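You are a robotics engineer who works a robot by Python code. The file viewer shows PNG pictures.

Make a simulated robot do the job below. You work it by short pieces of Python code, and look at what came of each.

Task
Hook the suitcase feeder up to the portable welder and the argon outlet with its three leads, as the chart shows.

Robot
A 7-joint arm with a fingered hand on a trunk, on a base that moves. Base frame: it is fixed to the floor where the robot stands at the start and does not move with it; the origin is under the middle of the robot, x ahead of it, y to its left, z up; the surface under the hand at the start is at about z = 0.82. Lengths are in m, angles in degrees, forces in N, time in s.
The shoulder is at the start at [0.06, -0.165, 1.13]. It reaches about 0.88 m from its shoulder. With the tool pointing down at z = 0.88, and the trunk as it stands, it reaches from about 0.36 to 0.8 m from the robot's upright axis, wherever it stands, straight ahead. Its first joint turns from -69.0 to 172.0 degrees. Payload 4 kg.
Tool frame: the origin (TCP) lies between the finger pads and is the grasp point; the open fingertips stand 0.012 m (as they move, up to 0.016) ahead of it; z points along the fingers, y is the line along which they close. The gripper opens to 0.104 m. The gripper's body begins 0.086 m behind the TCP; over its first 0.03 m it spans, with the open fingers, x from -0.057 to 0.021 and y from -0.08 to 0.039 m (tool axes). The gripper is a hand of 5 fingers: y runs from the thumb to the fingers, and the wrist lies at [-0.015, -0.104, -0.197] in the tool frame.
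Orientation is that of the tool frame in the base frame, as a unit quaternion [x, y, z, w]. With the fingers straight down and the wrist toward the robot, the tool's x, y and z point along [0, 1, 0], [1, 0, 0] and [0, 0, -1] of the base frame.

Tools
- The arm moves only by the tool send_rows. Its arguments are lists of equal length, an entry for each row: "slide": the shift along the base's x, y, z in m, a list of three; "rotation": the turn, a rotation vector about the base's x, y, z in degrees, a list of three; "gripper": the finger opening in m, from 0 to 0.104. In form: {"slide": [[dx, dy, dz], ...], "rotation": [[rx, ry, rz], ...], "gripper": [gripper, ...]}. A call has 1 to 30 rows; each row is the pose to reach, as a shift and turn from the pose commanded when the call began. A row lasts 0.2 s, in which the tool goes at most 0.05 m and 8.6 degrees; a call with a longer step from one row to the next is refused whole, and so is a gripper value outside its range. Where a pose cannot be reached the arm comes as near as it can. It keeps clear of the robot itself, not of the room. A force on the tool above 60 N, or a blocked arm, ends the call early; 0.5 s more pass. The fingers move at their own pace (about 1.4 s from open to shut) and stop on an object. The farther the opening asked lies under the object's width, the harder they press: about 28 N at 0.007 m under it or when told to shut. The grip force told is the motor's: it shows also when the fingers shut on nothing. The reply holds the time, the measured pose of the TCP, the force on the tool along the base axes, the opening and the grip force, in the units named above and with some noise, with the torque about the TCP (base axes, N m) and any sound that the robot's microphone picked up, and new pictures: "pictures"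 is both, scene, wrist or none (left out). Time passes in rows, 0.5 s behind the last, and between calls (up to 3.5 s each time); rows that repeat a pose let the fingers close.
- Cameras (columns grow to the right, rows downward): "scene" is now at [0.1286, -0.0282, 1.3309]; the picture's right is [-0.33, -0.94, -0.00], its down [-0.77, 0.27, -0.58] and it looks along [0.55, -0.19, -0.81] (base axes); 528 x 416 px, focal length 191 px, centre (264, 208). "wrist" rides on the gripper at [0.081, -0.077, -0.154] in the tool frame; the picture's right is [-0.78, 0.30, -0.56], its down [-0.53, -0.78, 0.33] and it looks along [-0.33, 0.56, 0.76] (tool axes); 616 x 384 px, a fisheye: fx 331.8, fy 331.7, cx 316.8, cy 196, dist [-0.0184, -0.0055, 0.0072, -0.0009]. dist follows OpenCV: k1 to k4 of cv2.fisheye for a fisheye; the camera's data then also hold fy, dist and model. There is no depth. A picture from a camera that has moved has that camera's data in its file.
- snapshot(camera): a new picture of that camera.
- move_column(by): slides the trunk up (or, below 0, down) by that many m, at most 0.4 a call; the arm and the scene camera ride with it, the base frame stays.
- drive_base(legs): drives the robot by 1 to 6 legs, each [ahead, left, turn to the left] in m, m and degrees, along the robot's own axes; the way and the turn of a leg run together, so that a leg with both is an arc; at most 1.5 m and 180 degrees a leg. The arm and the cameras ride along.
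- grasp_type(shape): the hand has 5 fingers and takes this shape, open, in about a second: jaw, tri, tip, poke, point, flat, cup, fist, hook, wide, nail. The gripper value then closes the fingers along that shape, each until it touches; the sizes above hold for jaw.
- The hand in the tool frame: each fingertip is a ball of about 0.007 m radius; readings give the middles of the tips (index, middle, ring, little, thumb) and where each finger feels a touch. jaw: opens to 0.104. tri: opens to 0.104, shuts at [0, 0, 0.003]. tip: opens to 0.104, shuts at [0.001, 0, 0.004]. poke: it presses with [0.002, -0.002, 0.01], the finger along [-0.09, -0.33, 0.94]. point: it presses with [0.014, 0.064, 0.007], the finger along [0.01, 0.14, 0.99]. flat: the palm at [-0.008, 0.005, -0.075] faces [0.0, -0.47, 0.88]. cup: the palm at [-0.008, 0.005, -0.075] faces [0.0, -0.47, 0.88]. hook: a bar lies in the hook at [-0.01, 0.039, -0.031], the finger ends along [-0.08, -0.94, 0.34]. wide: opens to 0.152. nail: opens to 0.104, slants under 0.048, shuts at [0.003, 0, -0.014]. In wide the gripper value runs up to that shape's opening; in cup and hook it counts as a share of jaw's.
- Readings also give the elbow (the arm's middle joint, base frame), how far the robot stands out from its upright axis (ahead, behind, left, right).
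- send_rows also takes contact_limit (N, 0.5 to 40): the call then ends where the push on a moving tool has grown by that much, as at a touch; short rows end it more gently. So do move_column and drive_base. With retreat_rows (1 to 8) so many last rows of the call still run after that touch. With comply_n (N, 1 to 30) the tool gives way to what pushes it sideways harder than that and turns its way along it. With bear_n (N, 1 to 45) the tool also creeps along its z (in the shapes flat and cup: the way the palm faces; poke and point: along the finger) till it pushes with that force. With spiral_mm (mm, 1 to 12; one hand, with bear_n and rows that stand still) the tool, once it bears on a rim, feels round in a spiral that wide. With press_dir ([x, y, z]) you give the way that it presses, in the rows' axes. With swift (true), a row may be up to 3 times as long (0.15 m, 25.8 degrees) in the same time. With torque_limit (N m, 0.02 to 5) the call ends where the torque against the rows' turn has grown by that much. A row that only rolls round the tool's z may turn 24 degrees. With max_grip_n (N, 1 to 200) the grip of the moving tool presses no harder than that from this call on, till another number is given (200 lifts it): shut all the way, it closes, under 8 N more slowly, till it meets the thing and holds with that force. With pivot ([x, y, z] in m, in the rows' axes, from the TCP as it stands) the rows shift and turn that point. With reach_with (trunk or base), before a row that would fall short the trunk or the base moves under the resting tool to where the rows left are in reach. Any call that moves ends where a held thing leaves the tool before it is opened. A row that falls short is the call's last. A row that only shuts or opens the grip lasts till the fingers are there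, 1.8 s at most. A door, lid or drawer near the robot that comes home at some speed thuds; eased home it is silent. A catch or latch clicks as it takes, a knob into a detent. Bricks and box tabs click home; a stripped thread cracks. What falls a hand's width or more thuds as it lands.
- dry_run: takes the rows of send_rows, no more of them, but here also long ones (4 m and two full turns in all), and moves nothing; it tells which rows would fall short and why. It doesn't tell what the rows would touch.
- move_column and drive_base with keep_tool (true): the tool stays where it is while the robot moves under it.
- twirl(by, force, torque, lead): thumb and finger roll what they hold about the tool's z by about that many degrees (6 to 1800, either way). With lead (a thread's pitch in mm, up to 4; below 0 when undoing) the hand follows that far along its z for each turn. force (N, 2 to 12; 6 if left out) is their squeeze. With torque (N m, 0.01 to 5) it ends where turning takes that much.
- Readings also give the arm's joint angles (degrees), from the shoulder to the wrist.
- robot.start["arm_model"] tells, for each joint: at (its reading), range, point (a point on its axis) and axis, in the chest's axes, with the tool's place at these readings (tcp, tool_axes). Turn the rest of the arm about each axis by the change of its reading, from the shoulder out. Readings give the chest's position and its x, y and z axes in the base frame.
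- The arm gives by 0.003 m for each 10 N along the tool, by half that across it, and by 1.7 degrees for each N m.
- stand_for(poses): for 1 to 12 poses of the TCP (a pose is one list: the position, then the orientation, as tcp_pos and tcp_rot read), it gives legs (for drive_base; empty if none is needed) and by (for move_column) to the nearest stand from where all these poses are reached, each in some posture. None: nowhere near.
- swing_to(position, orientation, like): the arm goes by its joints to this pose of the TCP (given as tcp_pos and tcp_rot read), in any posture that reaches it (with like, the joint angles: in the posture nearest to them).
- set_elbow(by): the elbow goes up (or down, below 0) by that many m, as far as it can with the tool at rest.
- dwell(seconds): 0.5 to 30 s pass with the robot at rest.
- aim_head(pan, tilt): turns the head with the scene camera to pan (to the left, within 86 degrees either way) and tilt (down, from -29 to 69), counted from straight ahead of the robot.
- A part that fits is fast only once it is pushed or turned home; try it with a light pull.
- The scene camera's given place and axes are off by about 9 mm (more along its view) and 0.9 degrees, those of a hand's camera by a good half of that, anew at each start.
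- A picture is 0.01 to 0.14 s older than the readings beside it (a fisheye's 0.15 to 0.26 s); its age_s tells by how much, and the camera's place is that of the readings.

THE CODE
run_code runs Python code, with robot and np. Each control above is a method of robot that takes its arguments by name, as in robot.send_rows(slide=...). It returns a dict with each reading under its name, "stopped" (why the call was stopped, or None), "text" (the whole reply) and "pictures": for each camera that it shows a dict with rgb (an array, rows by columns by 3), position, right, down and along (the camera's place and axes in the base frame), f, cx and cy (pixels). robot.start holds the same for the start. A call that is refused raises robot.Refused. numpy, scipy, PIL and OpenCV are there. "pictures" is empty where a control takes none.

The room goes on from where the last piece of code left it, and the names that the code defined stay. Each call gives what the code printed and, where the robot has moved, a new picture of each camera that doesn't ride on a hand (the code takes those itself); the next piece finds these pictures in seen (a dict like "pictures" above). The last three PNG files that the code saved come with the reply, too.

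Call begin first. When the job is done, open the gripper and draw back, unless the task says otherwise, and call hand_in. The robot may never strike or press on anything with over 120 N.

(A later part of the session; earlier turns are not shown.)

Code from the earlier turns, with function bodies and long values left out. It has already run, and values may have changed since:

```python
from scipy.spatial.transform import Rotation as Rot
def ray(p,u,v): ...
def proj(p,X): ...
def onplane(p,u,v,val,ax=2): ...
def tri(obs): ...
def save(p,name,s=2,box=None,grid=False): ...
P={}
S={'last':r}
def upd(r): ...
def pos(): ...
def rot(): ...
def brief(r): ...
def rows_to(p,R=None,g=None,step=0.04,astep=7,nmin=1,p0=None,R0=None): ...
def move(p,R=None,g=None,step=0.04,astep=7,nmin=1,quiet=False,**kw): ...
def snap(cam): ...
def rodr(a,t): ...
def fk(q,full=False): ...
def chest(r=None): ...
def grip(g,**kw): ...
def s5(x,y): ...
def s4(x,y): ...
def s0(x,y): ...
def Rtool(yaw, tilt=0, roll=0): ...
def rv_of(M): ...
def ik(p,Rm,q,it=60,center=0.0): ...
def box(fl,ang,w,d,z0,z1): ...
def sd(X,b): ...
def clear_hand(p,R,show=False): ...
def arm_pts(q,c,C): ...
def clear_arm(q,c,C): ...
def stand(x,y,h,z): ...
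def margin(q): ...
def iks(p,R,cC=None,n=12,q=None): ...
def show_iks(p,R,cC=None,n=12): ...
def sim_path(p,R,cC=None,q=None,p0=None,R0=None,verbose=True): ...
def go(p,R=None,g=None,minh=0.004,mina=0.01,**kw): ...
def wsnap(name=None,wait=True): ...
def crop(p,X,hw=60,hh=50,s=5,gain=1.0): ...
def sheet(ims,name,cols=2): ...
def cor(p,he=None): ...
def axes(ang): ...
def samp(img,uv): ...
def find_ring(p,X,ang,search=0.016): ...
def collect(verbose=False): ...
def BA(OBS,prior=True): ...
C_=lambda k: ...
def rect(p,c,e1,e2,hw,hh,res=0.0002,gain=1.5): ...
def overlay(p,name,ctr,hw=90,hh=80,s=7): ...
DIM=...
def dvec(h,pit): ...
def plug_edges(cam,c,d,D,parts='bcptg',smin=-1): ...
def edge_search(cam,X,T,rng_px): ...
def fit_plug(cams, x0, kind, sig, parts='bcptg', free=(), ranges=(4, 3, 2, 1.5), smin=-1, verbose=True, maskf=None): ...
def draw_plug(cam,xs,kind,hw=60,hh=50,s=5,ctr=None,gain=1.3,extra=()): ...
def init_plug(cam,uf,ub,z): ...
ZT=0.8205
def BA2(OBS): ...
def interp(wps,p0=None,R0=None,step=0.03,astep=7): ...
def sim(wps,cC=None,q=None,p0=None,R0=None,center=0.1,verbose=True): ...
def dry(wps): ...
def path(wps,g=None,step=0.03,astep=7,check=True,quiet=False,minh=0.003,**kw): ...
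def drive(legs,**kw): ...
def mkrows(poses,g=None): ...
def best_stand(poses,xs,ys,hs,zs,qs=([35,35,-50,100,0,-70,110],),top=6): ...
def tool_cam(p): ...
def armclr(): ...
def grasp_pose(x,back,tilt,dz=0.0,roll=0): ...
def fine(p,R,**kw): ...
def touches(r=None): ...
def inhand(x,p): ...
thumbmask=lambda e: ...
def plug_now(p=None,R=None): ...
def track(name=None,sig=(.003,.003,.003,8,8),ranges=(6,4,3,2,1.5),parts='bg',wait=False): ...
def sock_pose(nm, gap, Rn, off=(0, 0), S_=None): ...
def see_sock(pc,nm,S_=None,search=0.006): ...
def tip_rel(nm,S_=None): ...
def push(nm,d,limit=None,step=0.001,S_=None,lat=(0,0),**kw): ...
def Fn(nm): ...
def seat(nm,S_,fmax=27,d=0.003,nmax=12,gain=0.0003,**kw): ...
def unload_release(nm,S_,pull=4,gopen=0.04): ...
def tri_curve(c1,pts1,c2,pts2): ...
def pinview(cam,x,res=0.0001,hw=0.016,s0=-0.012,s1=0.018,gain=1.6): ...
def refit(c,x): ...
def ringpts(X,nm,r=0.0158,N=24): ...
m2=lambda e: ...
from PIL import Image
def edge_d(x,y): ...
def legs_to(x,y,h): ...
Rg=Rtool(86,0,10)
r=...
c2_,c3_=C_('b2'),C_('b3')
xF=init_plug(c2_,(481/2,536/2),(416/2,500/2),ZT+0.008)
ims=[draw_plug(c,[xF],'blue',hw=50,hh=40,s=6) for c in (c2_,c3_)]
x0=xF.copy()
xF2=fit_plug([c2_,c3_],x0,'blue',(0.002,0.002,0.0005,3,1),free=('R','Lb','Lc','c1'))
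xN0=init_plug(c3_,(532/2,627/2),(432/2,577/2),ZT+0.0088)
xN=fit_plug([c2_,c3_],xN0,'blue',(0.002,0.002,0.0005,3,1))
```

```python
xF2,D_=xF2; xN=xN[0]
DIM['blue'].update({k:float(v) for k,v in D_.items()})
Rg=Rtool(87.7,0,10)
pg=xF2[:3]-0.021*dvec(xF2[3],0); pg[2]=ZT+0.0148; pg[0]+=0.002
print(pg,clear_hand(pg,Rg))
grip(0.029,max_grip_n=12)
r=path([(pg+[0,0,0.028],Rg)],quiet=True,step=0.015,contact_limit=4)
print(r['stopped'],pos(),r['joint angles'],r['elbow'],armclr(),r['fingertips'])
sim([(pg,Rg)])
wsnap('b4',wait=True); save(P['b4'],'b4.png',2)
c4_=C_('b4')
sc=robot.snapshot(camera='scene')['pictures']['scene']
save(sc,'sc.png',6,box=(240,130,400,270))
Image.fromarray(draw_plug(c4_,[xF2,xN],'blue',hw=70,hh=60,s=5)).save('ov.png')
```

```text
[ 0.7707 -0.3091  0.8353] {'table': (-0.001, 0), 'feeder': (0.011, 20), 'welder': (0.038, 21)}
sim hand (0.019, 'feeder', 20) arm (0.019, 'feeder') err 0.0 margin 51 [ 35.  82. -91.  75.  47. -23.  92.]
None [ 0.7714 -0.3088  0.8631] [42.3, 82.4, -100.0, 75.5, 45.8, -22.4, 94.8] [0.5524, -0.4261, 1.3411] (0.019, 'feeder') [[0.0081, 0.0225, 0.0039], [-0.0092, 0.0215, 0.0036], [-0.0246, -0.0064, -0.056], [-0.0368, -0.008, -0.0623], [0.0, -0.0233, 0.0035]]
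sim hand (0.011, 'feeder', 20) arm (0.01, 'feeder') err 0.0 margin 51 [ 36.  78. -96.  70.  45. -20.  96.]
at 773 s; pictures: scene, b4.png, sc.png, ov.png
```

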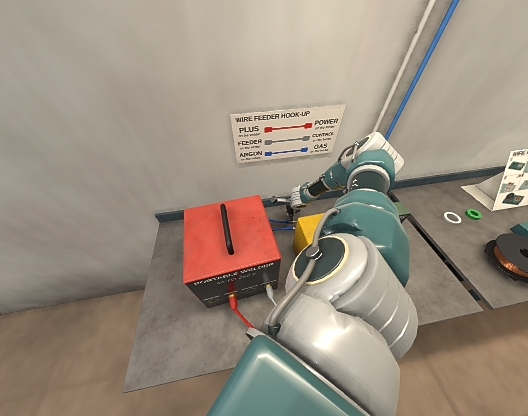

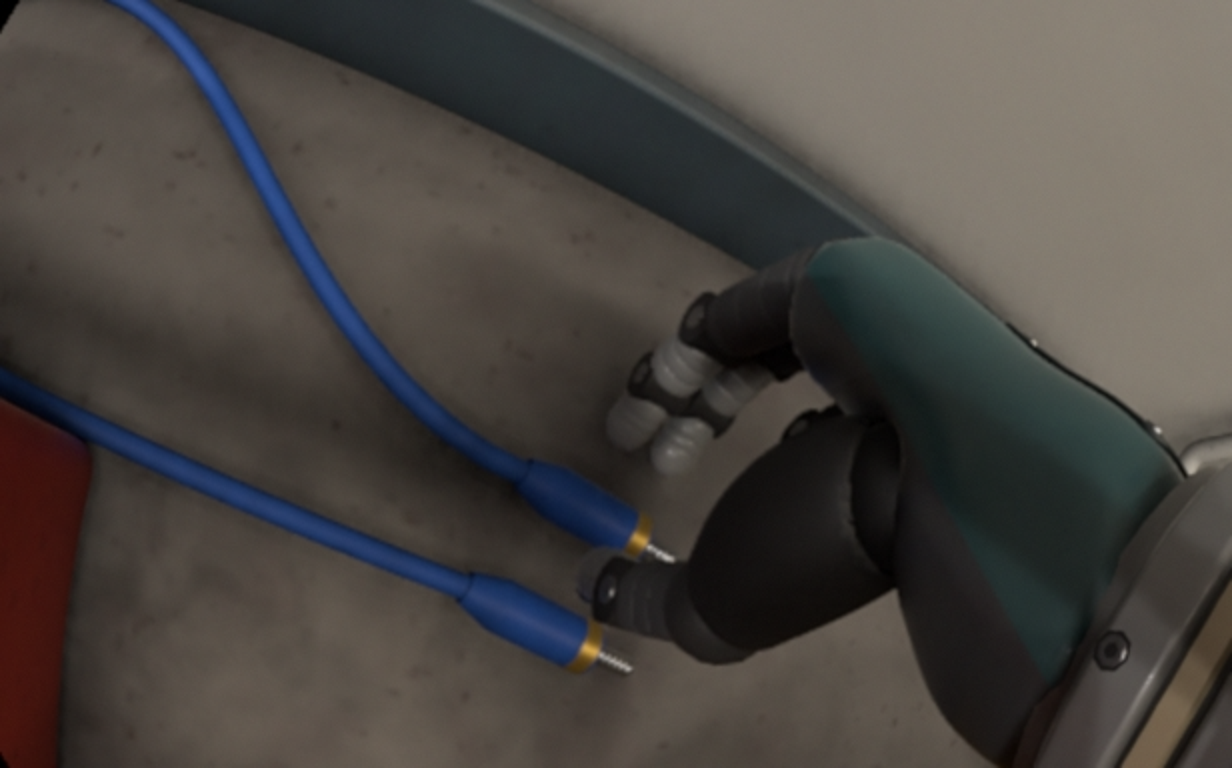

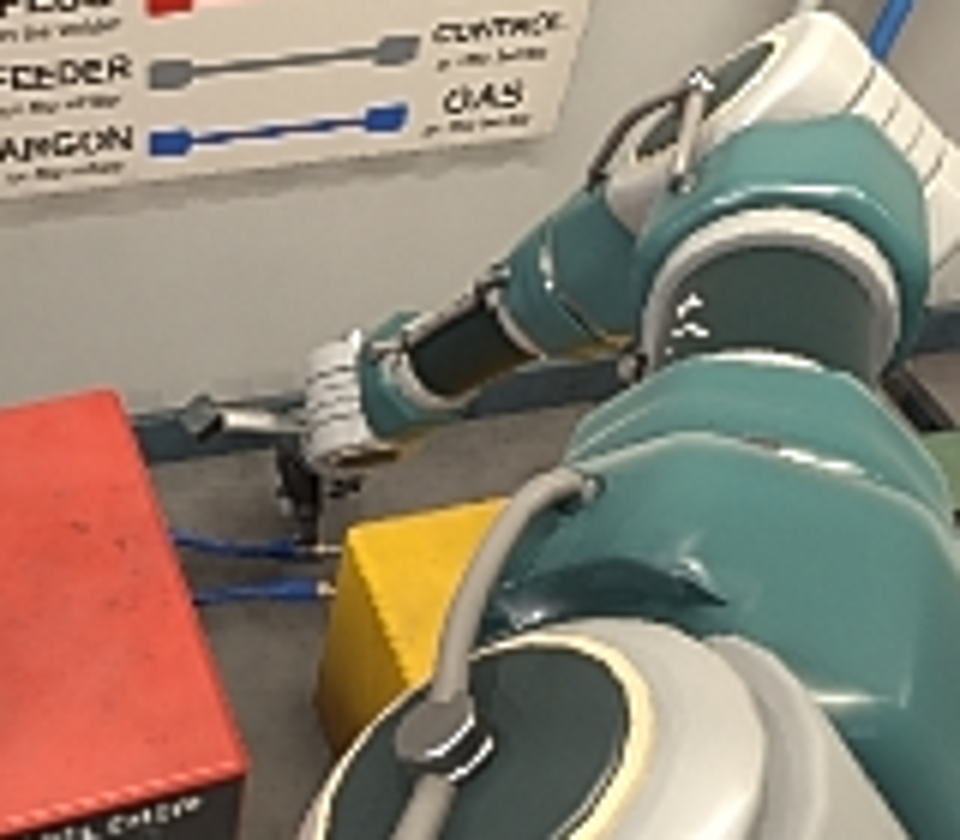

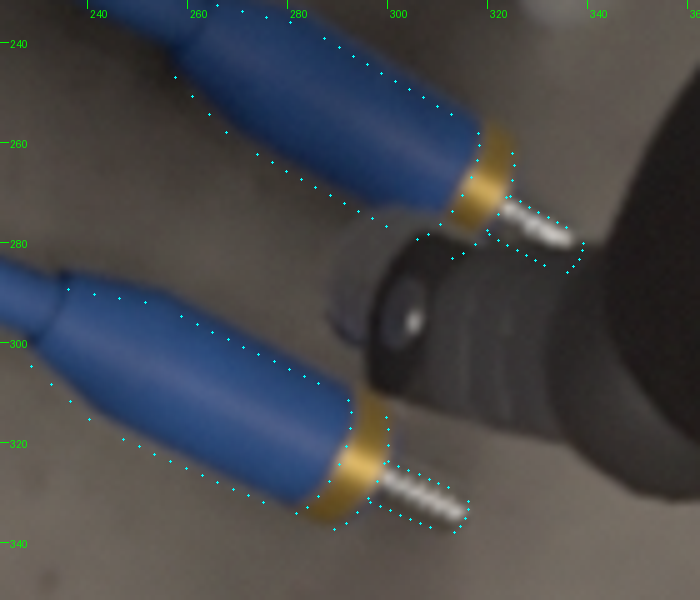

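```python
pg[0]=0.7708
r=move(pg+[0,0,0.006],Rg,step=0.008,quiet=True,contact_limit=3)
print(r['stopped'],pos(),r['wrist_force'])
r=move(pg+[0,0,-0.002],Rg,step=0.001,quiet=True,contact_limit=2)
print(r['stopped'],pos(),r['wrist_force'],touches())
wsnap('b5',wait=True); save(P['b5'],'b5.png',3,box=(200,130,440,370))
```

```text
None [ 0.7702 -0.3079  0.843 ] [0.3, 0.1, -0.2]
stopped in row 8: the force on the tool changed by as much as was asked; the commanded pose now lies on the row's line, as far along as the tool got [ 0.7719 -0.3086  0.8363] [0.2, 0.1, -0.2] touch: [[0.0039, 0.0236, 0.012], -, -, -, -]
at 777 s; pictures: scene, b5.png
```

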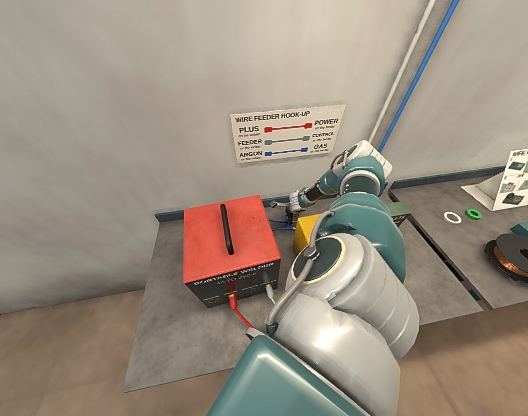

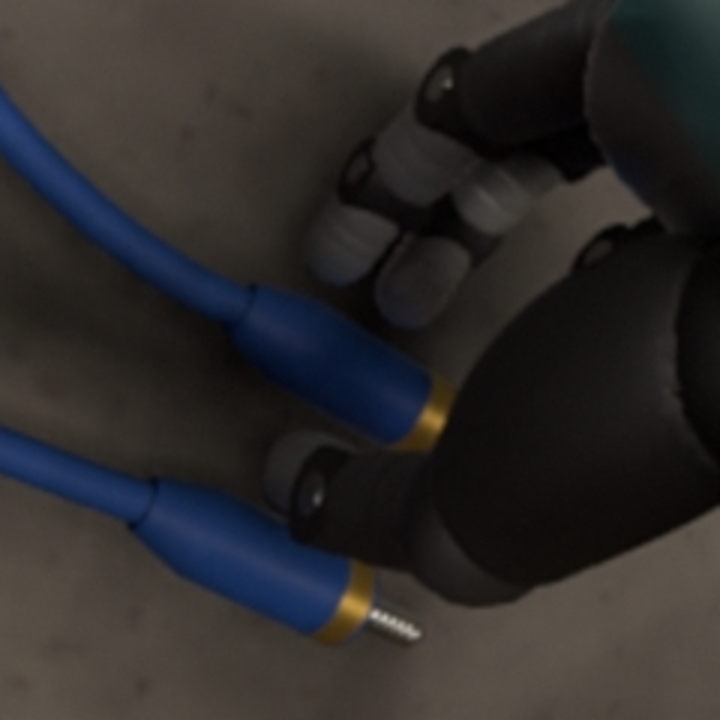

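```python
p=pos(); p[2]+=0.0005
r=move(p,Rg,quiet=True)
r=grip(0.003,max_grip_n=8)
print(S['last']['width'],S['last']['grasp_force'],touches(),S['last']['fingertips'])
p2=p+np.array([0.028,-0.004,0.002])
print(clear_hand(p2,Rtool(87.7,0,2)))
r=move(p2,Rg,step=0.006,quiet=True,contact_limit=4)
print(r['stopped'],pos(),r['width'],touches())
wsnap('b6',wait=True); save(P['b6'],'b6.png',3,box=(200,130,440,370))
```

```text
0.0128 8.0 touch: [[0.0091, 0.0072, 0.0065], [-0.0093, 0.0078, 0.0061], -, -, [0.0001, -0.0091, 0.0036]] [[0.009, 0.0132, 0.0048], [-0.0089, 0.0129, 0.0037], [-0.0253, -0.0061, -0.0626], [-0.0365, -0.008, -0.0671], [-0.0007, -0.0151, 0.0037]]
{'table': (0.006, 0), 'feeder': (0.009, 20), 'wall': (0.03, 5)}
None [ 0.7969 -0.3135  0.842 ] 0.0128 touch: [[0.009, 0.0075, 0.0056], [-0.0091, 0.008, 0.0067], -, -, [0.0005, -0.0087, 0.0054]]
at 782 s; pictures: scene, b6.png
```

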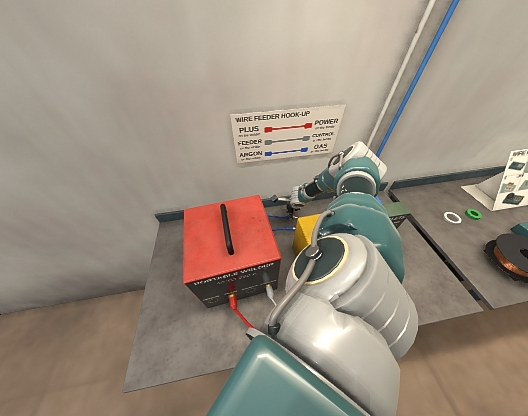

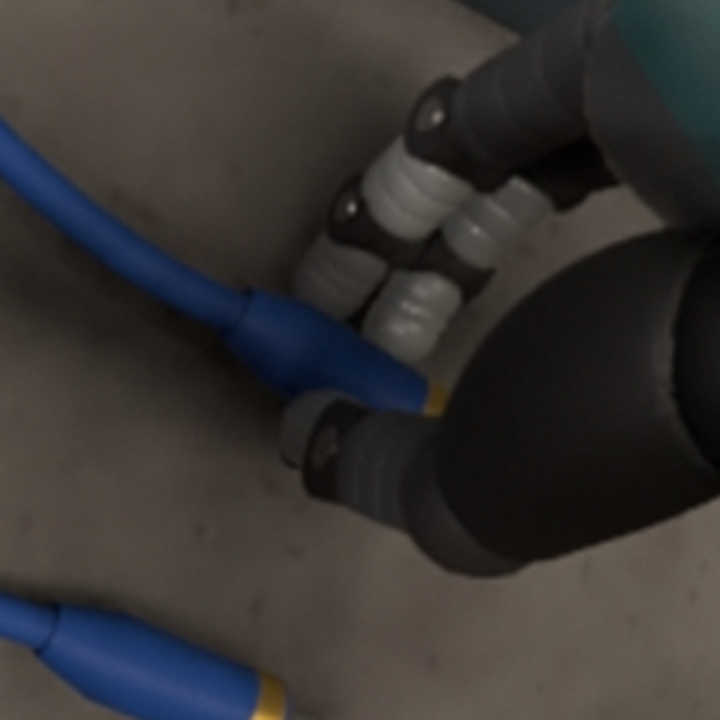

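```python
p=np.array([0.806,-0.314,0.8375])
r=move(p,Rg,step=0.004,quiet=True,contact_limit=2)
print(r['stopped'],pos())
grip(0.029)
wsnap('b7',wait=True)
c7=C_('b7')
x0=np.array([0.805,-0.335,ZT+0.0086,-92,0])
xF3=fit_plug([c7],x0,'blue',(0.004,0.004,0.0003,6,0.5),parts='bcg',ranges=(6,4,3,2))[0]
Image.fromarray(draw_plug(c7,[xF3],'blue',hw=70,hh=60,s=5)).save('ov.png')
print(armclr())
```

```text
stopped in row 3: the force on the tool changed by as much as was asked; the commanded pose now lies on the row's line, as far along as the tool got [ 0.8066 -0.314   0.8373]
blue [  0.8054  -0.3349   0.8293 -91.0664  -0.1691] sd [0.0002 0.0002 0.0003 0.4136 0.49  ] {} rms 0.83
(0.03, 'feeder')
at 786 s; pictures: scene, ov.png
```

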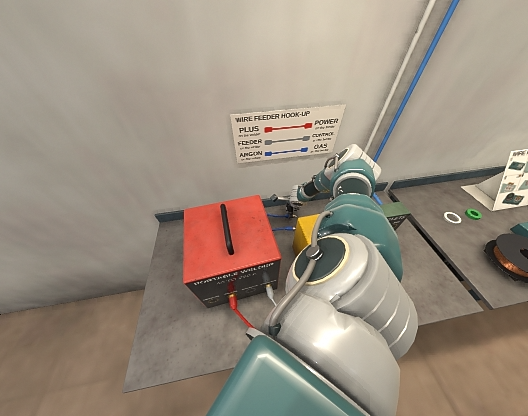

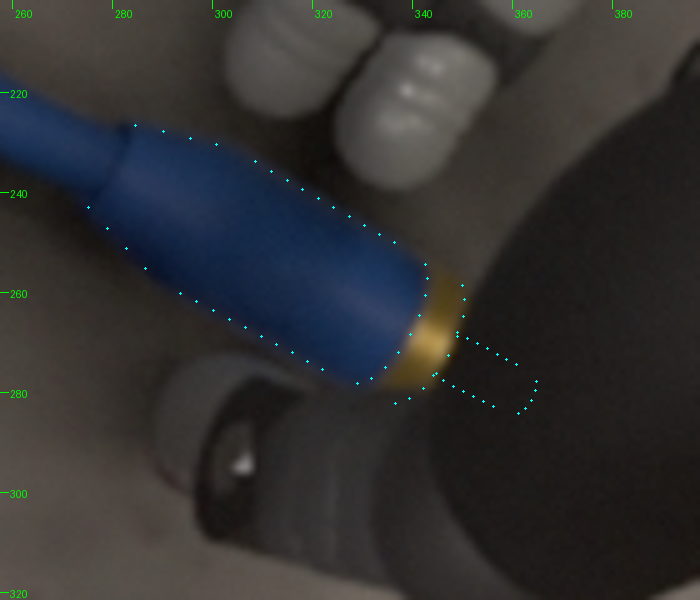

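```python
r=robot.aim_head(pan=-65,tilt=-5); upd(r); save(r['pictures']['scene'],'up.png',2)
r=robot.aim_head(pan=-60,tilt=40); upd(r)
A=lambda *a: np.array(a,float)
LIFT=[(A(0.80,-0.31,0.95),Rtool(88,0,4)),(A(0.78,-0.29,1.12),Rtool(92,-10,0)),(A(0.76,-0.28,1.30),Rtool(110,-35,0)),(A(0.75,-0.29,1.48),Rtool(130,-60,0)),(A(0.75,-0.33,1.68),Rtool(140,-85,0)),(A(0.73,-0.40,1.86),Rtool(145,-90,0))]
for i in range(1,7):
    o=sim(LIFT[:i])
print(dry(LIFT))
```

```text
sim hand (0.021, 'wall', 5) arm (0.043, 'feeder') err 0.0 margin 51 [ 37.  92. -85.  85.  44. -29.  91.]
sim hand (0.021, 'wall', 5) arm (0.043, 'feeder') err 0.0 margin 37 [ 39. 108. -66. 107.  52. -54.  75.]
sim hand (0.021, 'wall', 5) arm (0.043, 'feeder') err 0.0 margin 27 [ 34. 116. -37. 117.  59. -78.  42.]
sim hand (0.021, 'wall', 5) arm (0.043, 'feeder') err 0.0 margin 22 [ 40. 125. -22. 119.  59. -80.   8.]
sim hand (0.021, 'wall', 5) arm (0.043, 'feeder') err 0.0 margin 22 [ 45. 123.  -4. 108.  54. -77. -31.]
sim hand (0.021, 'wall', 5) arm (0.043, 'feeder') err 0.0 margin 19 [ 29. 128.  27.  73.  66. -75. -64.]
every row is in reach
at 789 s; pictures: scene, up.png
```

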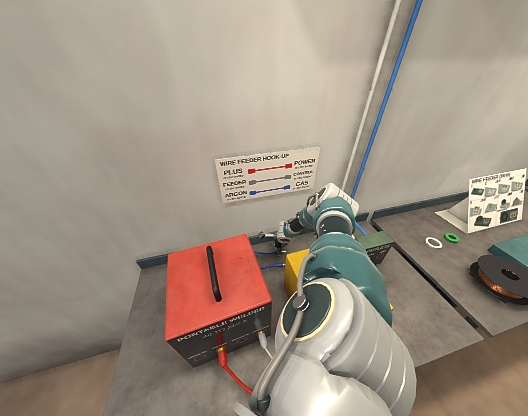

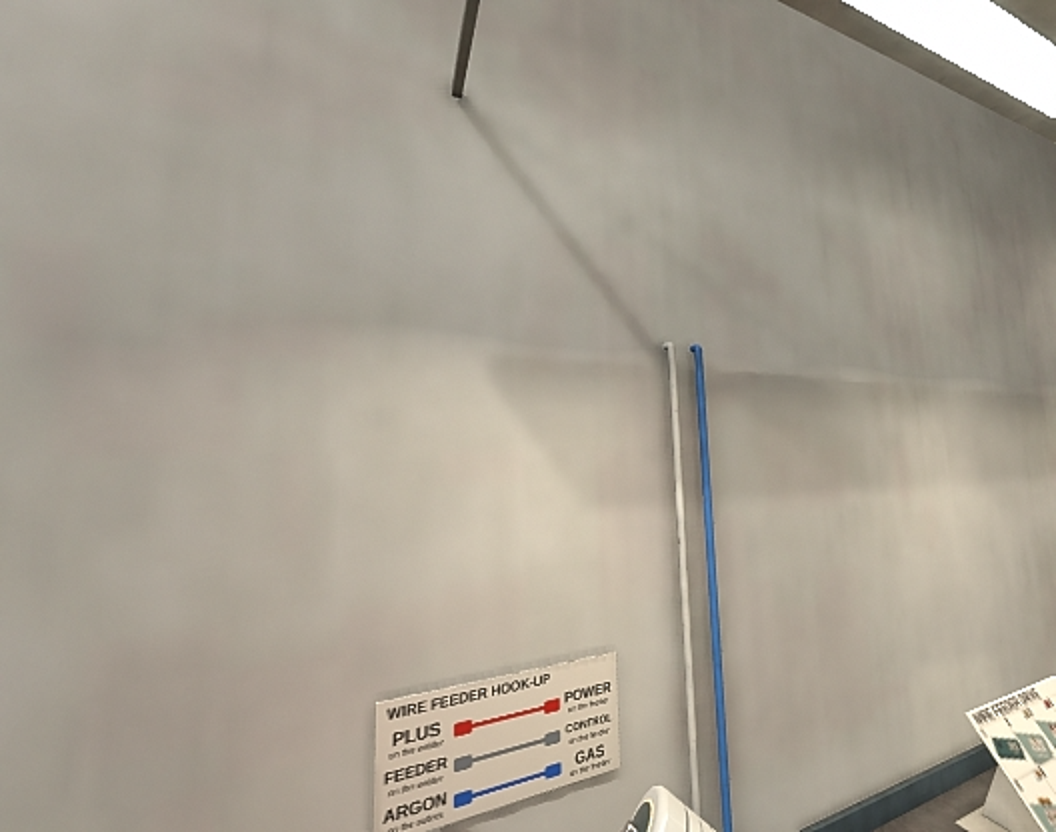

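```python
LAY=[(A(0.60,-0.67,1.86),Rtool(150,-90,0)),(A(0.59,-0.68,1.60),Rtool(150,-88,0)),(A(0.61,-0.87,1.42),Rtool(160,-80,0)),(A(0.52,-0.95,1.24),Rtool(170,-65,0)),(A(0.41,-0.88,1.06),Rtool(185,-40,0)),(A(0.44,-0.78,0.90),Rtool(200,-10,0)),(A(0.46,-0.77,0.835),Rtool(200,0,0))]
for st in [(0.05,-0.5,10,1.40),(0.0,-0.45,10,1.40),(0.02,-0.4,25,1.40)]:
    cC=stand(*st); print(st)
    p0,R0=LIFT[-1]
    q,e=ik(cC[1].T@(p0-cC[0]),cC[1].T@R0.as_matrix(),A(40,90,27,73,66,-75,-64),it=60,center=0.1)[:2]
    print(q.round(),e)
    for i in (1,2,4,5,7):
        sim(LAY[:i],cC=cC,q=q,p0=p0,R0=R0)
```

```text
(0.05, -0.5, 10, 1.4)
[-34. 145.  77.  70.  60. -71. -12.] 0.3254710092876521
sim hand (0.163, 'wall', 0) arm (0.358, 'pipes2') err 0.2853 margin 2 [-22. 136.  82.  80.  75. -67. -49.]
sim hand (0.163, 'wall', 0) arm (0.358, 'pipes2') err 0.2853 margin 2 [-14. 111.  54. 129.  51. -61. -16.]
sim hand (0.163, 'wall', 0) arm (0.339, 'spool') err 0.2853 margin 2 [ -19.   39.   65.  107.   97.  -78. -118.]
sim hand (0.163, 'wall', 0) arm (0.264, 'spool') err 0.2853 margin 2 [ -34.   30.   55.  108.   97.  -88. -126.]
sim hand (0.14, 'feeder', 6) arm (0.144, 'outlet') err 0.2853 margin 2 [   5.   46.  -18.   69.   86.  -81. -114.]
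(0.0, -0.45, 10, 1.4)
[-38. 145.  77.  63.  59. -63. -22.] 0.2914853953246065
sim hand (0.163, 'wall', 0) arm (0.369, 'pipes2') err 0.2526 margin 2 [-24. 135.  80.  71.  78. -60. -59.]
sim hand (0.163, 'wall', 0) arm (0.369, 'pipes2') err 0.2526 margin 2 [-17. 107.  51. 120.  51. -52. -25.]
sim hand (0.163, 'wall', 0) arm (0.348, 'spool') err 0.2526 margin 2 [ -12.   47.   58.   91.   98.  -77. -125.]
sim hand (0.163, 'wall', 0) arm (0.264, 'spool') err 0.2526 margin 2 [ -28.   41.   51.   93.   99.  -88. -129.]
sim hand (0.14, 'feeder', 6) arm (0.144, 'outlet') err 0.2526 margin 2 [  20.   45.  -24.   48.   87.  -85. -125.]
(0.02, -0.4, 25, 1.4)
[-35. 145.  78.  58.  57. -66. -41.] 0.08533467285128672
sim hand (0.163, 'wall', 0) arm (0.345, 'wall') err 0.0453 margin 2 [ -6. 120.  70.  75.  75. -72. -68.]
sim hand (0.163, 'wall', 0) arm (0.32, 'feeder') err 0.0453 margin 2 [  4.  78.  58. 123.  57. -77. -59.]
sim hand (0.163, 'wall', 0) arm (0.247, 'feeder') err 0.0453 margin 2 [ -27.   44.   91.   78.   98.  -91. -134.]
sim hand (0.163, 'wall', 0) arm (0.247, 'feeder') err 0.0453 margin 2 [ -40.   33.   77.   81.  100.  -99. -140.]
sim hand (0.14, 'feeder', 6) arm (0.144, 'outlet') err 0.0453 margin 2 [  -8.   51.    7.   47.   90.  -88. -134.]
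at 789 s; pictures: none, as the robot has not moved
```

```python
def cont(q,st0,st1,P0,P1,n=12):
    mg=99;em=0
    for t in np.linspace(0,1,n+1)[1:]:
        st=A(*st0)*(1-t)+A(*st1)*t
        c,C=stand(*st)
        p=P0[0]*(1-t)+P1[0]*t
        R=Rot.from_rotvec((P1[1]*P0[1].inv()).as_rotvec()*t)*P0[1]
        q,e=ik(C.T@(p-c),C.T@R.as_matrix(),q,it=30,center=0.1)[:2]
        mg=min(mg,margin(q));em=max(em,e)
    print(np.round(q),'margin',round(mg),'err',round(em,4))
    return q
qT=A(29,128,27,73,66,-75,-64); s0_=(0.085,-0.216,55,1.394)
for s1_ in [(0.04,-0.42,25,1.394),(0.03,-0.45,15,1.394),(0.05,-0.5,10,1.394)]:
    print(s1_)
    PT=(A(0.66,-0.56,1.85),Rtool(135,-90,0))
    q=cont(qT,s0_,s0_,LIFT[-1],PT)
    q=cont(q,s0_,(s1_[0],s1_[1],55,1.394),PT,PT)
    q=cont(q,(s1_[0],s1_[1],55,1.394),s1_,PT,PT)
    cC=stand(*s1_)
    for i in (2,4,5,7):
        sim(LAY[:i],cC=cC,q=q,p0=PT[0],R0=PT[1])
```

```text
(0.04, -0.42, 25, 1.394)
[ 45. 125.  29.  71.  56. -85. -80.] margin 21 err 0.0
[ 21. 127.  34.  81.  53. -86. -53.] margin 20 err 0.0
[-17. 139.  65.  74.  60. -75. -41.] margin 8 err 0.0
sim hand (0.243, 'pipes2', 0) arm (0.32, 'feeder') err 0.0 margin 12 [  8.  80.  55. 127.  58. -81. -54.]
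sim hand (0.243, 'pipes2', 0) arm (0.243, 'feeder') err 0.0 margin 12 [ -28.   40.   92.   86.   99.  -91. -130.]
sim hand (0.199, 'spool', 13) arm (0.243, 'feeder') err 0.0 margin 12 [ -42.   28.   78.   88.  100.  -99. -138.]
sim hand (0.14, 'feeder', 6) arm (0.144, 'outlet') err 0.0 margin 12 [ -16.   49.   13.   59.   90.  -86. -128.]
(0.03, -0.45, 15, 1.394)
[ 45. 125.  29.  71.  56. -85. -80.] margin 21 err 0.0
[ 15. 128.  37.  80.  52. -86. -50.] margin 19 err 0.0
[-32. 145.  83.  68.  54. -76. -39.] margin 2 err 0.0478
sim hand (0.243, 'pipes2', 0) arm (0.375, 'hF') err 0.0001 margin 2 [ -8.  98.  52. 125.  55. -63. -33.]
sim hand (0.243, 'pipes2', 0) arm (0.315, 'feeder') err 0.0001 margin 2 [ -19.   43.   73.   94.   98.  -84. -124.]
sim hand (0.199, 'spool', 13) arm (0.264, 'spool') err 0.0001 margin 2 [ -35.   33.   63.   96.   99.  -93. -131.]
sim hand (0.14, 'feeder', 6) arm (0.144, 'outlet') err 0.0001 margin 2 [   2.   49.  -10.   60.   89.  -84. -122.]
(0.05, -0.5, 10, 1.394)
[ 45. 125.  29.  71.  56. -85. -80.] margin 21 err 0.0
[ 10. 132.  40.  81.  52. -90. -44.] margin 15 err 0.0
[-33. 145.  85.  73.  56. -80. -29.] margin 2 err 0.1374
sim hand (0.243, 'pipes2', 0) arm (0.382, 'feeder') err 0.0951 margin 2 [-14. 112.  55. 128.  52. -61. -16.]
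sim hand (0.243, 'pipes2', 0) arm (0.337, 'spool') err 0.0951 margin 2 [ -19.   39.   65.  107.   97.  -78. -117.]
sim hand (0.199, 'spool', 13) arm (0.264, 'spool') err 0.0951 margin 2 [ -35.   31.   56.  108.   97.  -89. -125.]
sim hand (0.14, 'feeder', 6) arm (0.144, 'outlet') err 0.0951 margin 2 [   5.   47.  -18.   70.   87.  -81. -113.]
at 789 s; pictures: none, as the robot has not moved
```

```python
Rg=Rtool(89,0,2)
pg=xF3[:3]-0.0205*dvec(xF3[3],0); pg[0]+=0.0008; pg[2]=0.8365
print(clear_hand(pg,Rg)); sim([(pg-A(0,0,0.004),Rg)])
r=move(pg,Rg,step=0.004,astep=3,quiet=True,contact_limit=3)
r=move(pg-A(0,0,0.006),Rg,step=0.001,quiet=True,contact_limit=2)
print(r['stopped'],pos(),r['wrist_force'],touches())
r=grip(0.003,max_grip_n=14)
print(S['last']['width'],S['last']['grasp_force'],S['last']['wrist_force'],touches(),S['last']['fingertips'])
r=move(pos()+A(0,0,0.03),Rg,step=0.01,quiet=True)
print(r['stopped'],pos(),r['width'],touches(),r['fingertips'])
wsnap('b8',wait=False); save(P['b8'],'b8.png',3,box=(200,130,440,370))
```

```text
{'table': (0.003, 0), 'feeder': (0.017, 20), 'wall': (0.023, 5)}
sim hand (0.017, 'feeder', 20) arm (0.001, 'feeder') err 0.0 margin 52 [ 27.  75. -85.  64.  26. -20. 110.]
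None [ 0.8064 -0.3138  0.8333] [-0.5, 0.9, 2.0] touch: [[0.0113, 0.0221, 0.012], [-0.013, 0.0196, 0.0122], -, -, -]
0.0119 13.7 [0.4, 0.4, 2.2] touch: [[0.0085, 0.01, 0.0065], [-0.0093, 0.0103, 0.0047], -, -, [-0.0004, -0.0094, 0.0027]] [[0.0081, 0.0141, 0.0037], [-0.0076, 0.0144, 0.0038], [-0.0246, -0.0067, -0.059], [-0.0352, -0.0092, -0.0651], [-0.0002, -0.0132, 0.0029]]
None [ 0.8091 -0.3148  0.8616] 0.0124 touch: [[0.0093, 0.0095, 0.0042], [-0.0088, 0.0098, 0.0036], -, -, [0.0008, -0.0088, 0.003]] [[0.0083, 0.0138, 0.004], [-0.009, 0.0135, 0.004], [-0.0251, -0.005, -0.0648], [-0.0371, -0.0059, -0.069], [-0.0002, -0.0132, 0.0029]]
at 795 s; pictures: scene, b8.png
```

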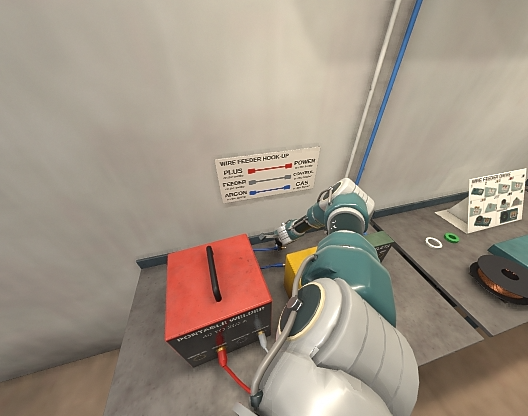

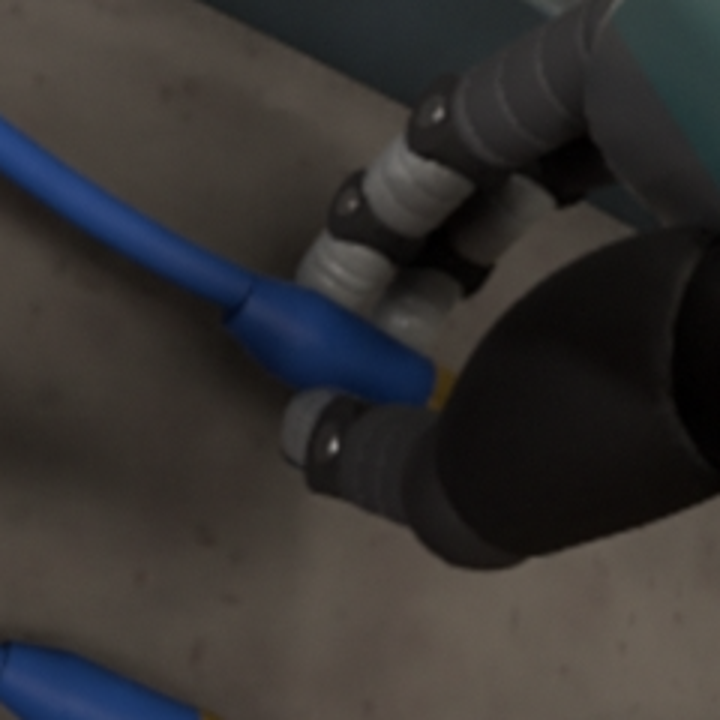

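```python
def rep(r): print(r['stopped'],pos(),'F',r['wrist_force'],'w',r['width'],touches())
r=path(LIFT[:3],quiet=True,step=0.03); rep(r)
wsnap('b9',wait=False); save(P['b9'],'b9.png',2)
```

```text
sim hand (0.022, 'wall', 5) arm (0.036, 'feeder') err 0.0 margin 27 [ 33. 116. -36. 117.  59. -77.  43.]
None [ 0.759  -0.2813  1.301 ] F [0.4, 0.2, -1.5] w 0.0119 touch: [[0.0092, 0.009, 0.0044], [-0.0082, 0.0089, 0.0039], -, -, [0.0006, -0.0092, 0.0035]]
at 799 s; pictures: scene, b9.png
```

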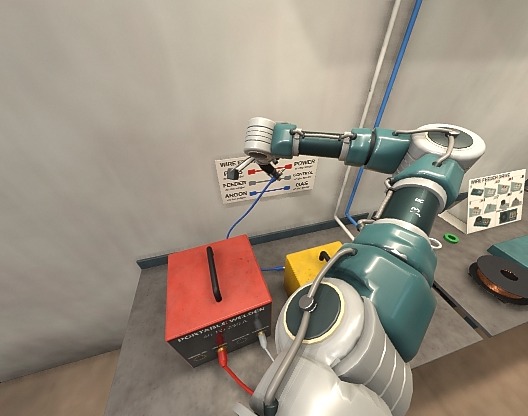

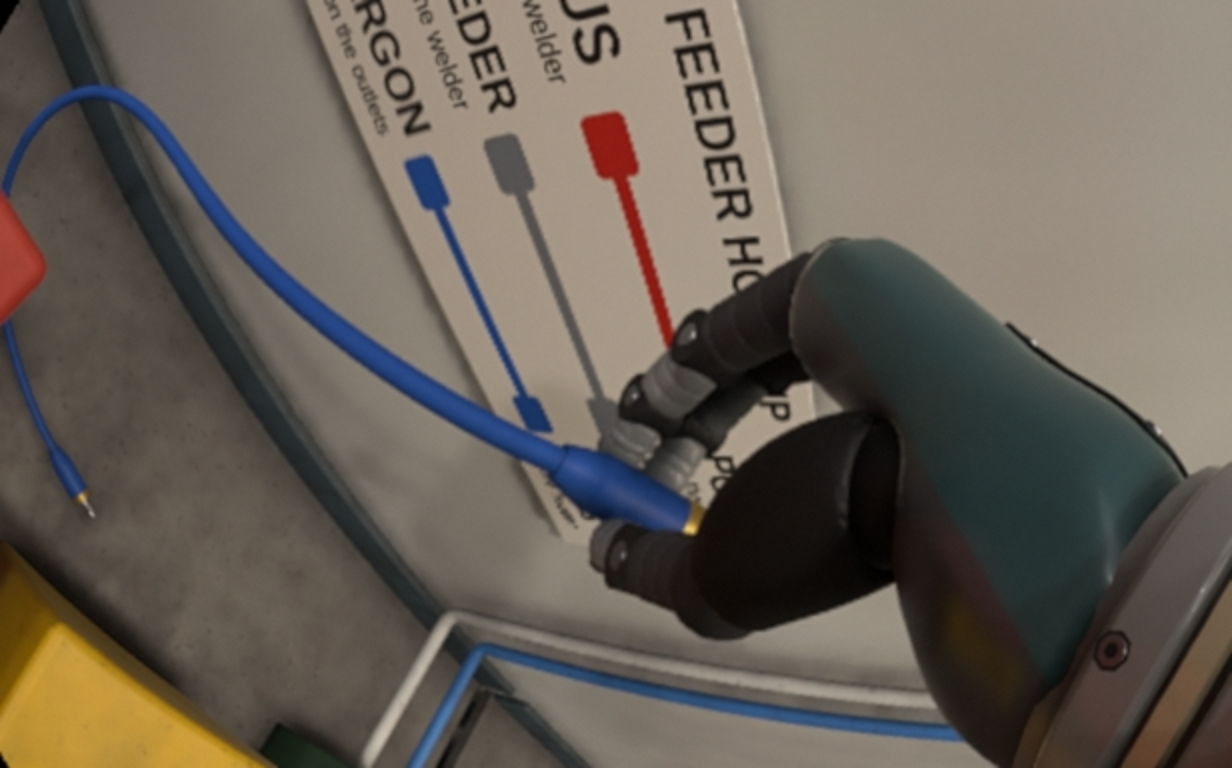

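```python
r=path(LIFT[3:5],quiet=True,step=0.03); rep(r)
wsnap('b10',wait=False); save(P['b10'],'b10.png',2)
```

```text
sim hand (0.071, 'wall', 6) arm (0.197, 'wall') err 0.0 margin 23 [ 46. 122.  -5. 108.  54. -77. -30.]
None [ 0.7479 -0.328   1.678 ] F [-0.8, 1.0, -1.1] w 0.0118 touch: [[0.009, 0.0091, 0.0043], [-0.0081, 0.0089, 0.0039], -, -, [0.0003, -0.0092, 0.0033]]
at 803 s; pictures: scene, b10.png
```

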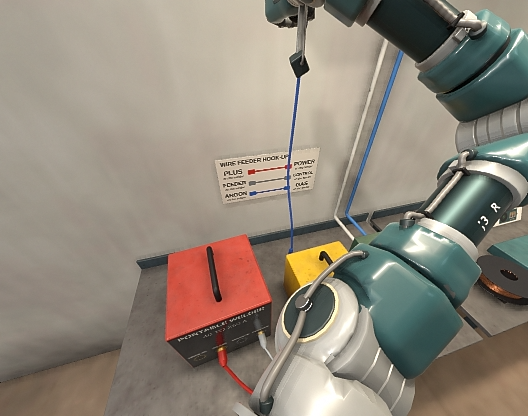

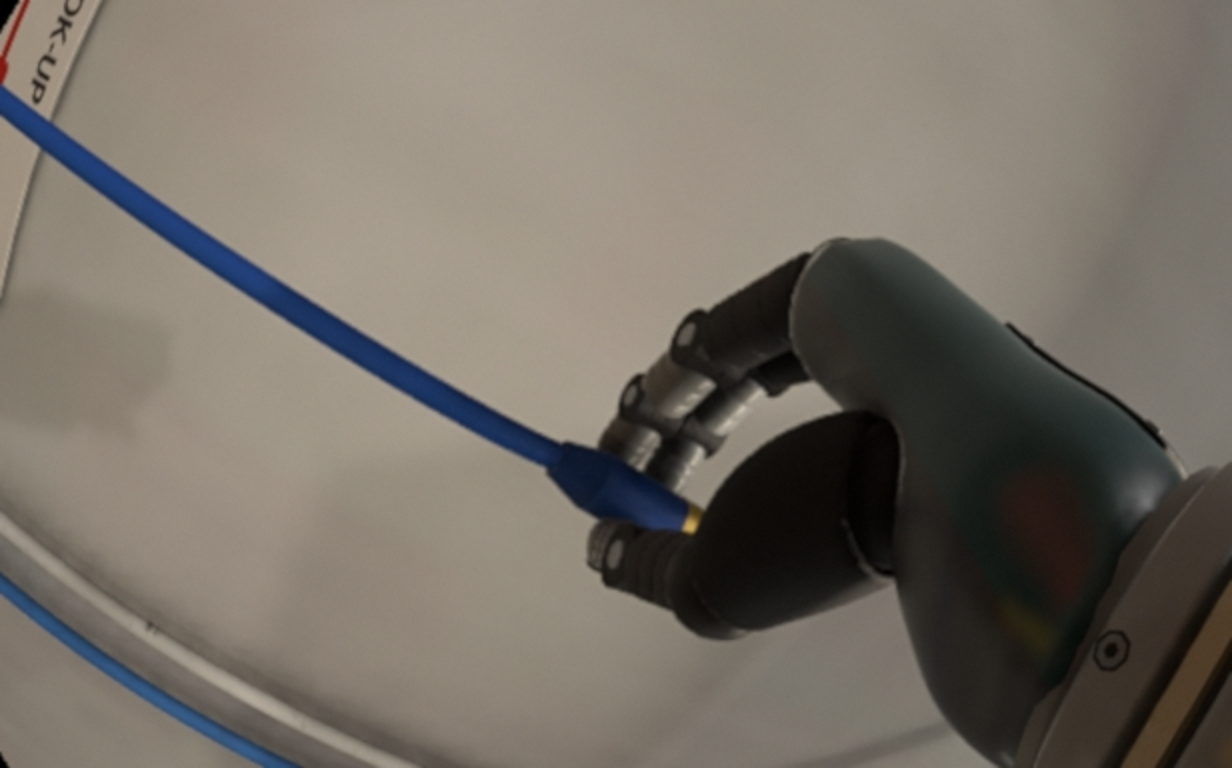

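```python
PT=(A(0.66,-0.58,1.86),Rtool(135,-90,0))
r=path([(A(0.74,-0.36,1.87),Rtool(140,-90,0)),PT],quiet=True,step=0.02); rep(r)
r=drive(legs_to(0.04,-0.42,28),keep_tool=True); rep(S['last']); print(S['last']['joint angles'],S['last']['robot x, y, heading'])
r=robot.aim_head(pan=-45,tilt=35); upd(r)
P['s1']=r['pictures']['scene']; save(P['s1'],'s1.png',2)
```

```text
sim hand (0.114, 'wall', 6) arm (0.292, 'wall') err 0.0 margin 16 [ 43. 125.  33.  68.  56. -85. -83.]
None [ 0.6623 -0.5835  1.8615] F [0.3, 0.5, 0.0] w 0.0118 touch: [[0.0086, 0.0085, 0.004], [-0.0081, 0.0086, 0.0042], -, -, [-0.0001, -0.009, 0.0022]]
None [0.0316, -0.4292, 27.6] [0.664, -0.5814, 1.8614] [0.0392, -0.4293, 1.3928]
None [ 0.664  -0.5814  1.8614] F [0.1, 0.8, -2.2] w 0.0128 touch: [[0.0088, 0.0089, 0.0033], [-0.0098, 0.0088, 0.0039], -, -, [0.0003, -0.0083, 0.0036]]
[-0.7, 147.0, 35.1, 71.0, 77.9, -61.9, -39.6] [0.0316, -0.4292, 27.6]
at 823 s; pictures: scene, s1.png
```

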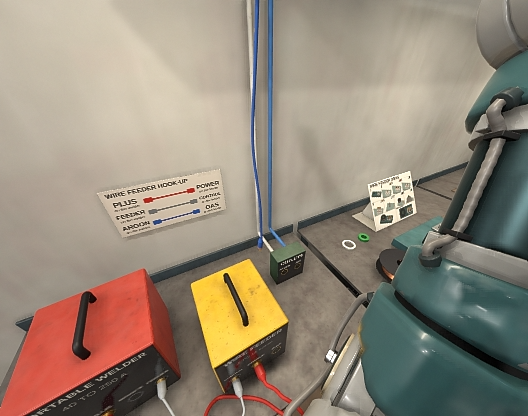

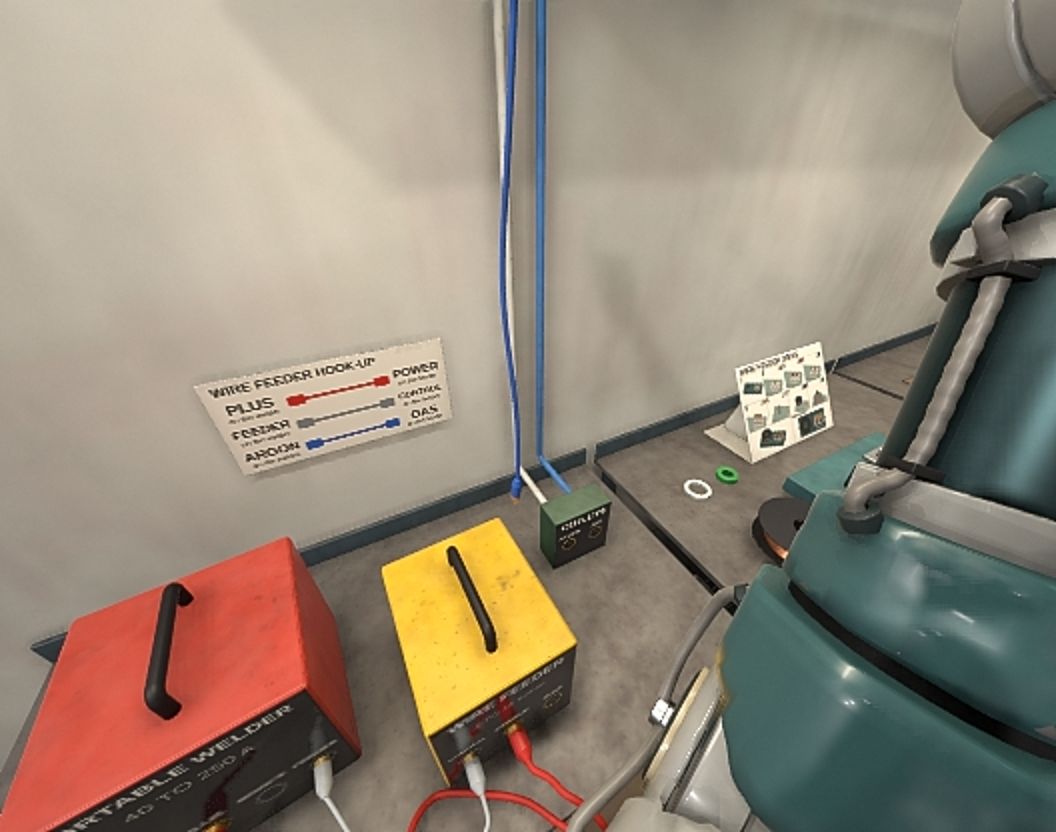

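```python
s1=P['s1']; d=ray(s1,516/2,505/2); print(d)
o=np.array(s1['position']); dd=d[1] if isinstance(d,tuple) else d
t=((pos()-o)[:2]@dd[:2])/(dd[:2]@dd[:2]); print('tip approx',o+t*dd)
r=path([(A(0.60,-0.69,1.84),Rtool(145,-90,0)),(A(0.585,-0.69,1.64),Rtool(150,-88,0))],quiet=True,step=0.02); rep(r); print(r['joint angles'])
P['s2']=robot.snapshot(camera='scene')['pictures']['scene']; save(P['s2'],'s2.png',4,box=(200,170,400,380))
```

```text
(array([ 0.1776, -0.4366,  1.6241]), array([ 0.6446, -0.1692, -0.7456]))
tip approx [ 0.6682 -0.5654  1.0566]
sim hand (0.236, 'pipes2', 1) arm (0.327, 'feeder') err 0.0 margin 7 [ 25.  85.  45. 121.  60. -86. -57.]
None [ 0.5838 -0.6937  1.6394] F [-0.6, 0.1, -0.5] w 0.0135 touch: [[0.0082, 0.008, 0.0035], [-0.0101, 0.0091, 0.0041], -, -, [-0.0009, -0.0083, 0.0034]]
[33.9, 84.4, 37.2, 121.4, 59.7, -87.6, -57.3]
at 832 s; pictures: scene, s2.png
```

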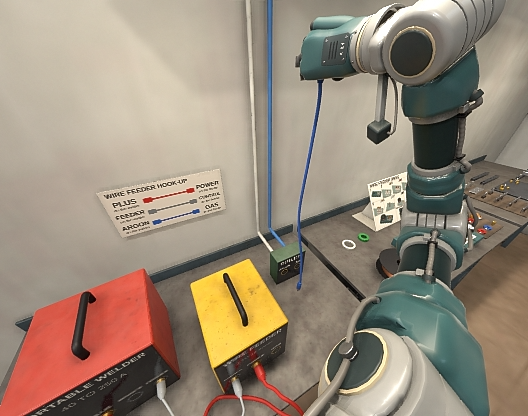

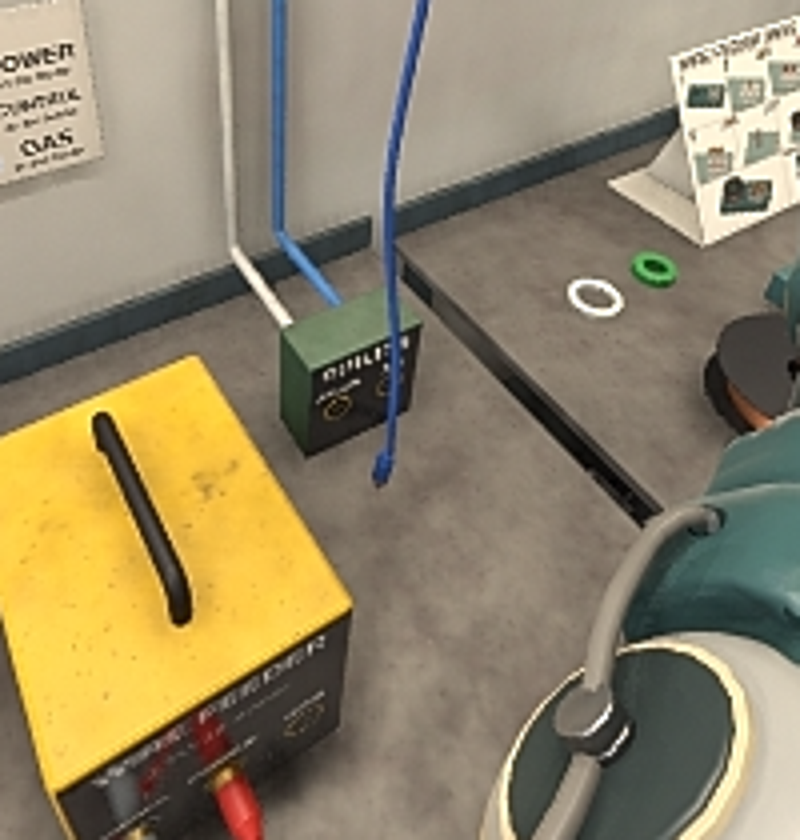

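```python
r=path([(A(0.585,-0.71,1.61),Rtool(150,-88,0)),(A(0.595,-0.80,1.56),Rtool(153,-85,0)),(A(0.60,-0.89,1.45),Rtool(160,-80,0))],quiet=True,step=0.015); rep(r); print(r['joint angles'])
P['s3']=robot.snapshot(camera='scene')['pictures']['scene']; save(P['s3'],'s3.png',4,box=(200,170,400,380))
wsnap('b11',wait=False); save(P['b11'],'b11.png',1.5)
```

```text
sim hand (0.311, 'pipes2', 1) arm (0.241, 'feeder') err 0.0 margin 20 [  -6.   55.   89.  102.   80.  -87. -105.]
None [ 0.5946 -0.8898  1.4501] F [-0.8, -0.2, 0.3] w 0.0118 touch: [[0.0083, 0.0076, 0.0048], [-0.0082, 0.0081, 0.0036], -, -, [0.0001, -0.0086, 0.0027]]
[17.6, 53.7, 81.9, 103.7, 68.8, -101.5, -108.2]
at 841 s; pictures: scene, s3.png, b11.png
```

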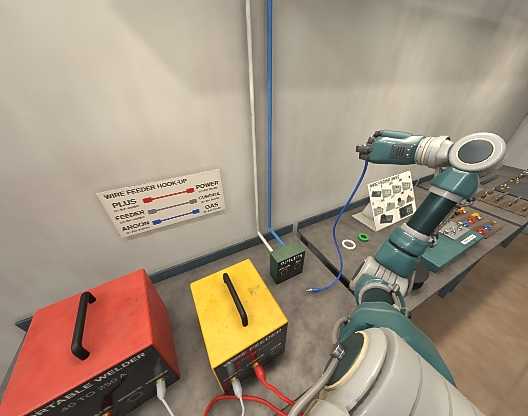

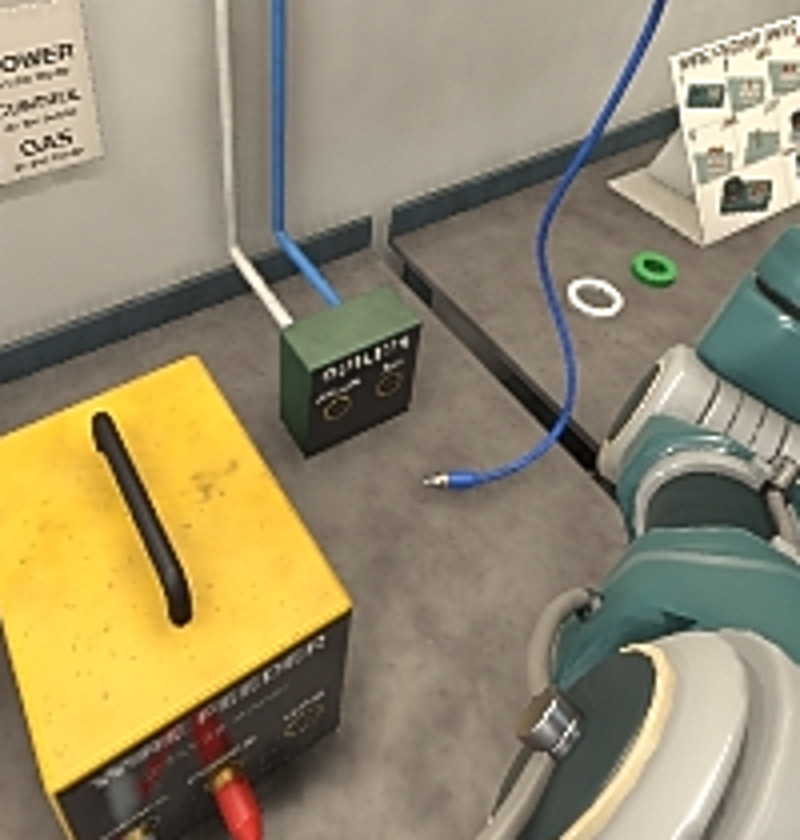

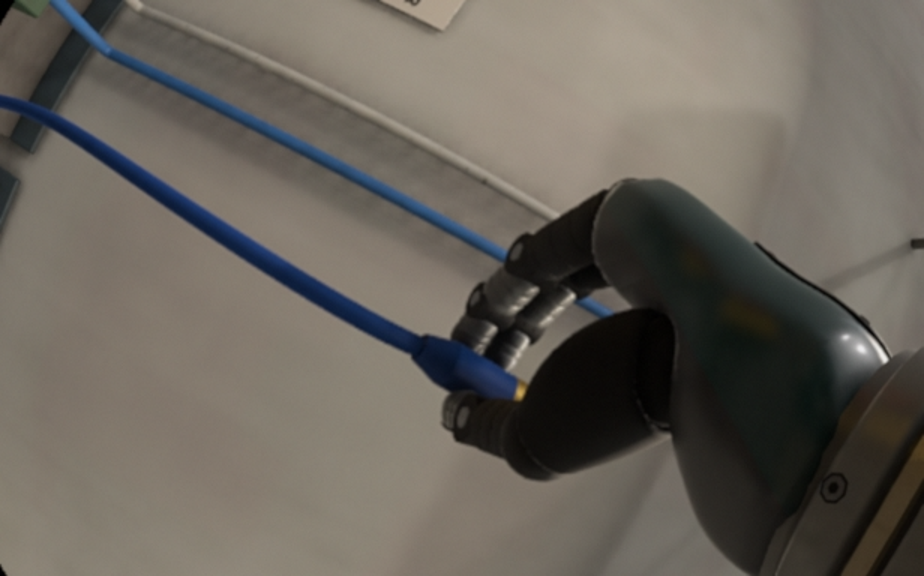

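```python
s3=P['s3']; print(onplane(s3,200+425/4,170+482/4,ZT+0.008),onplane(s3,200+478/4,170+479/4,ZT+0.008))
r=path([(A(0.53,-0.89,1.27),Rtool(165,-65,0)),(A(0.47,-0.81,1.10),Rtool(180,-45,0))],quiet=True,step=0.02); rep(r); print(r['joint angles'],r['elbow'])
P['s4']=robot.snapshot(camera='scene')['pictures']['scene']; save(P['s4'],'s4.png',4,box=(220,190,420,400))
wsnap('b12',wait=False); save(P['b12'],'b12.png',1.5)
```

```text
[ 0.5864 -0.7631  0.8285] [ 0.5718 -0.8215  0.8285]
sim hand (0.19, 'feeder', 5) arm (0.204, 'feeder') err 0.0 margin 17 [ -36.   23.   77.  106.   96.  -90. -122.]
None [ 0.4731 -0.8095  1.0991] F [-0.3, 0.3, -0.4] w 0.0116 touch: [[0.0082, 0.0073, 0.0039], [-0.0093, 0.0086, 0.0037], -, -, [0.0006, -0.0096, 0.0025]]
[-27.3, 21.7, 80.4, 106.1, 90.3, -98.5, -121.0] [0.1072, -0.7368, 1.1147]
at 846 s; pictures: scene, s4.png, b12.png
```

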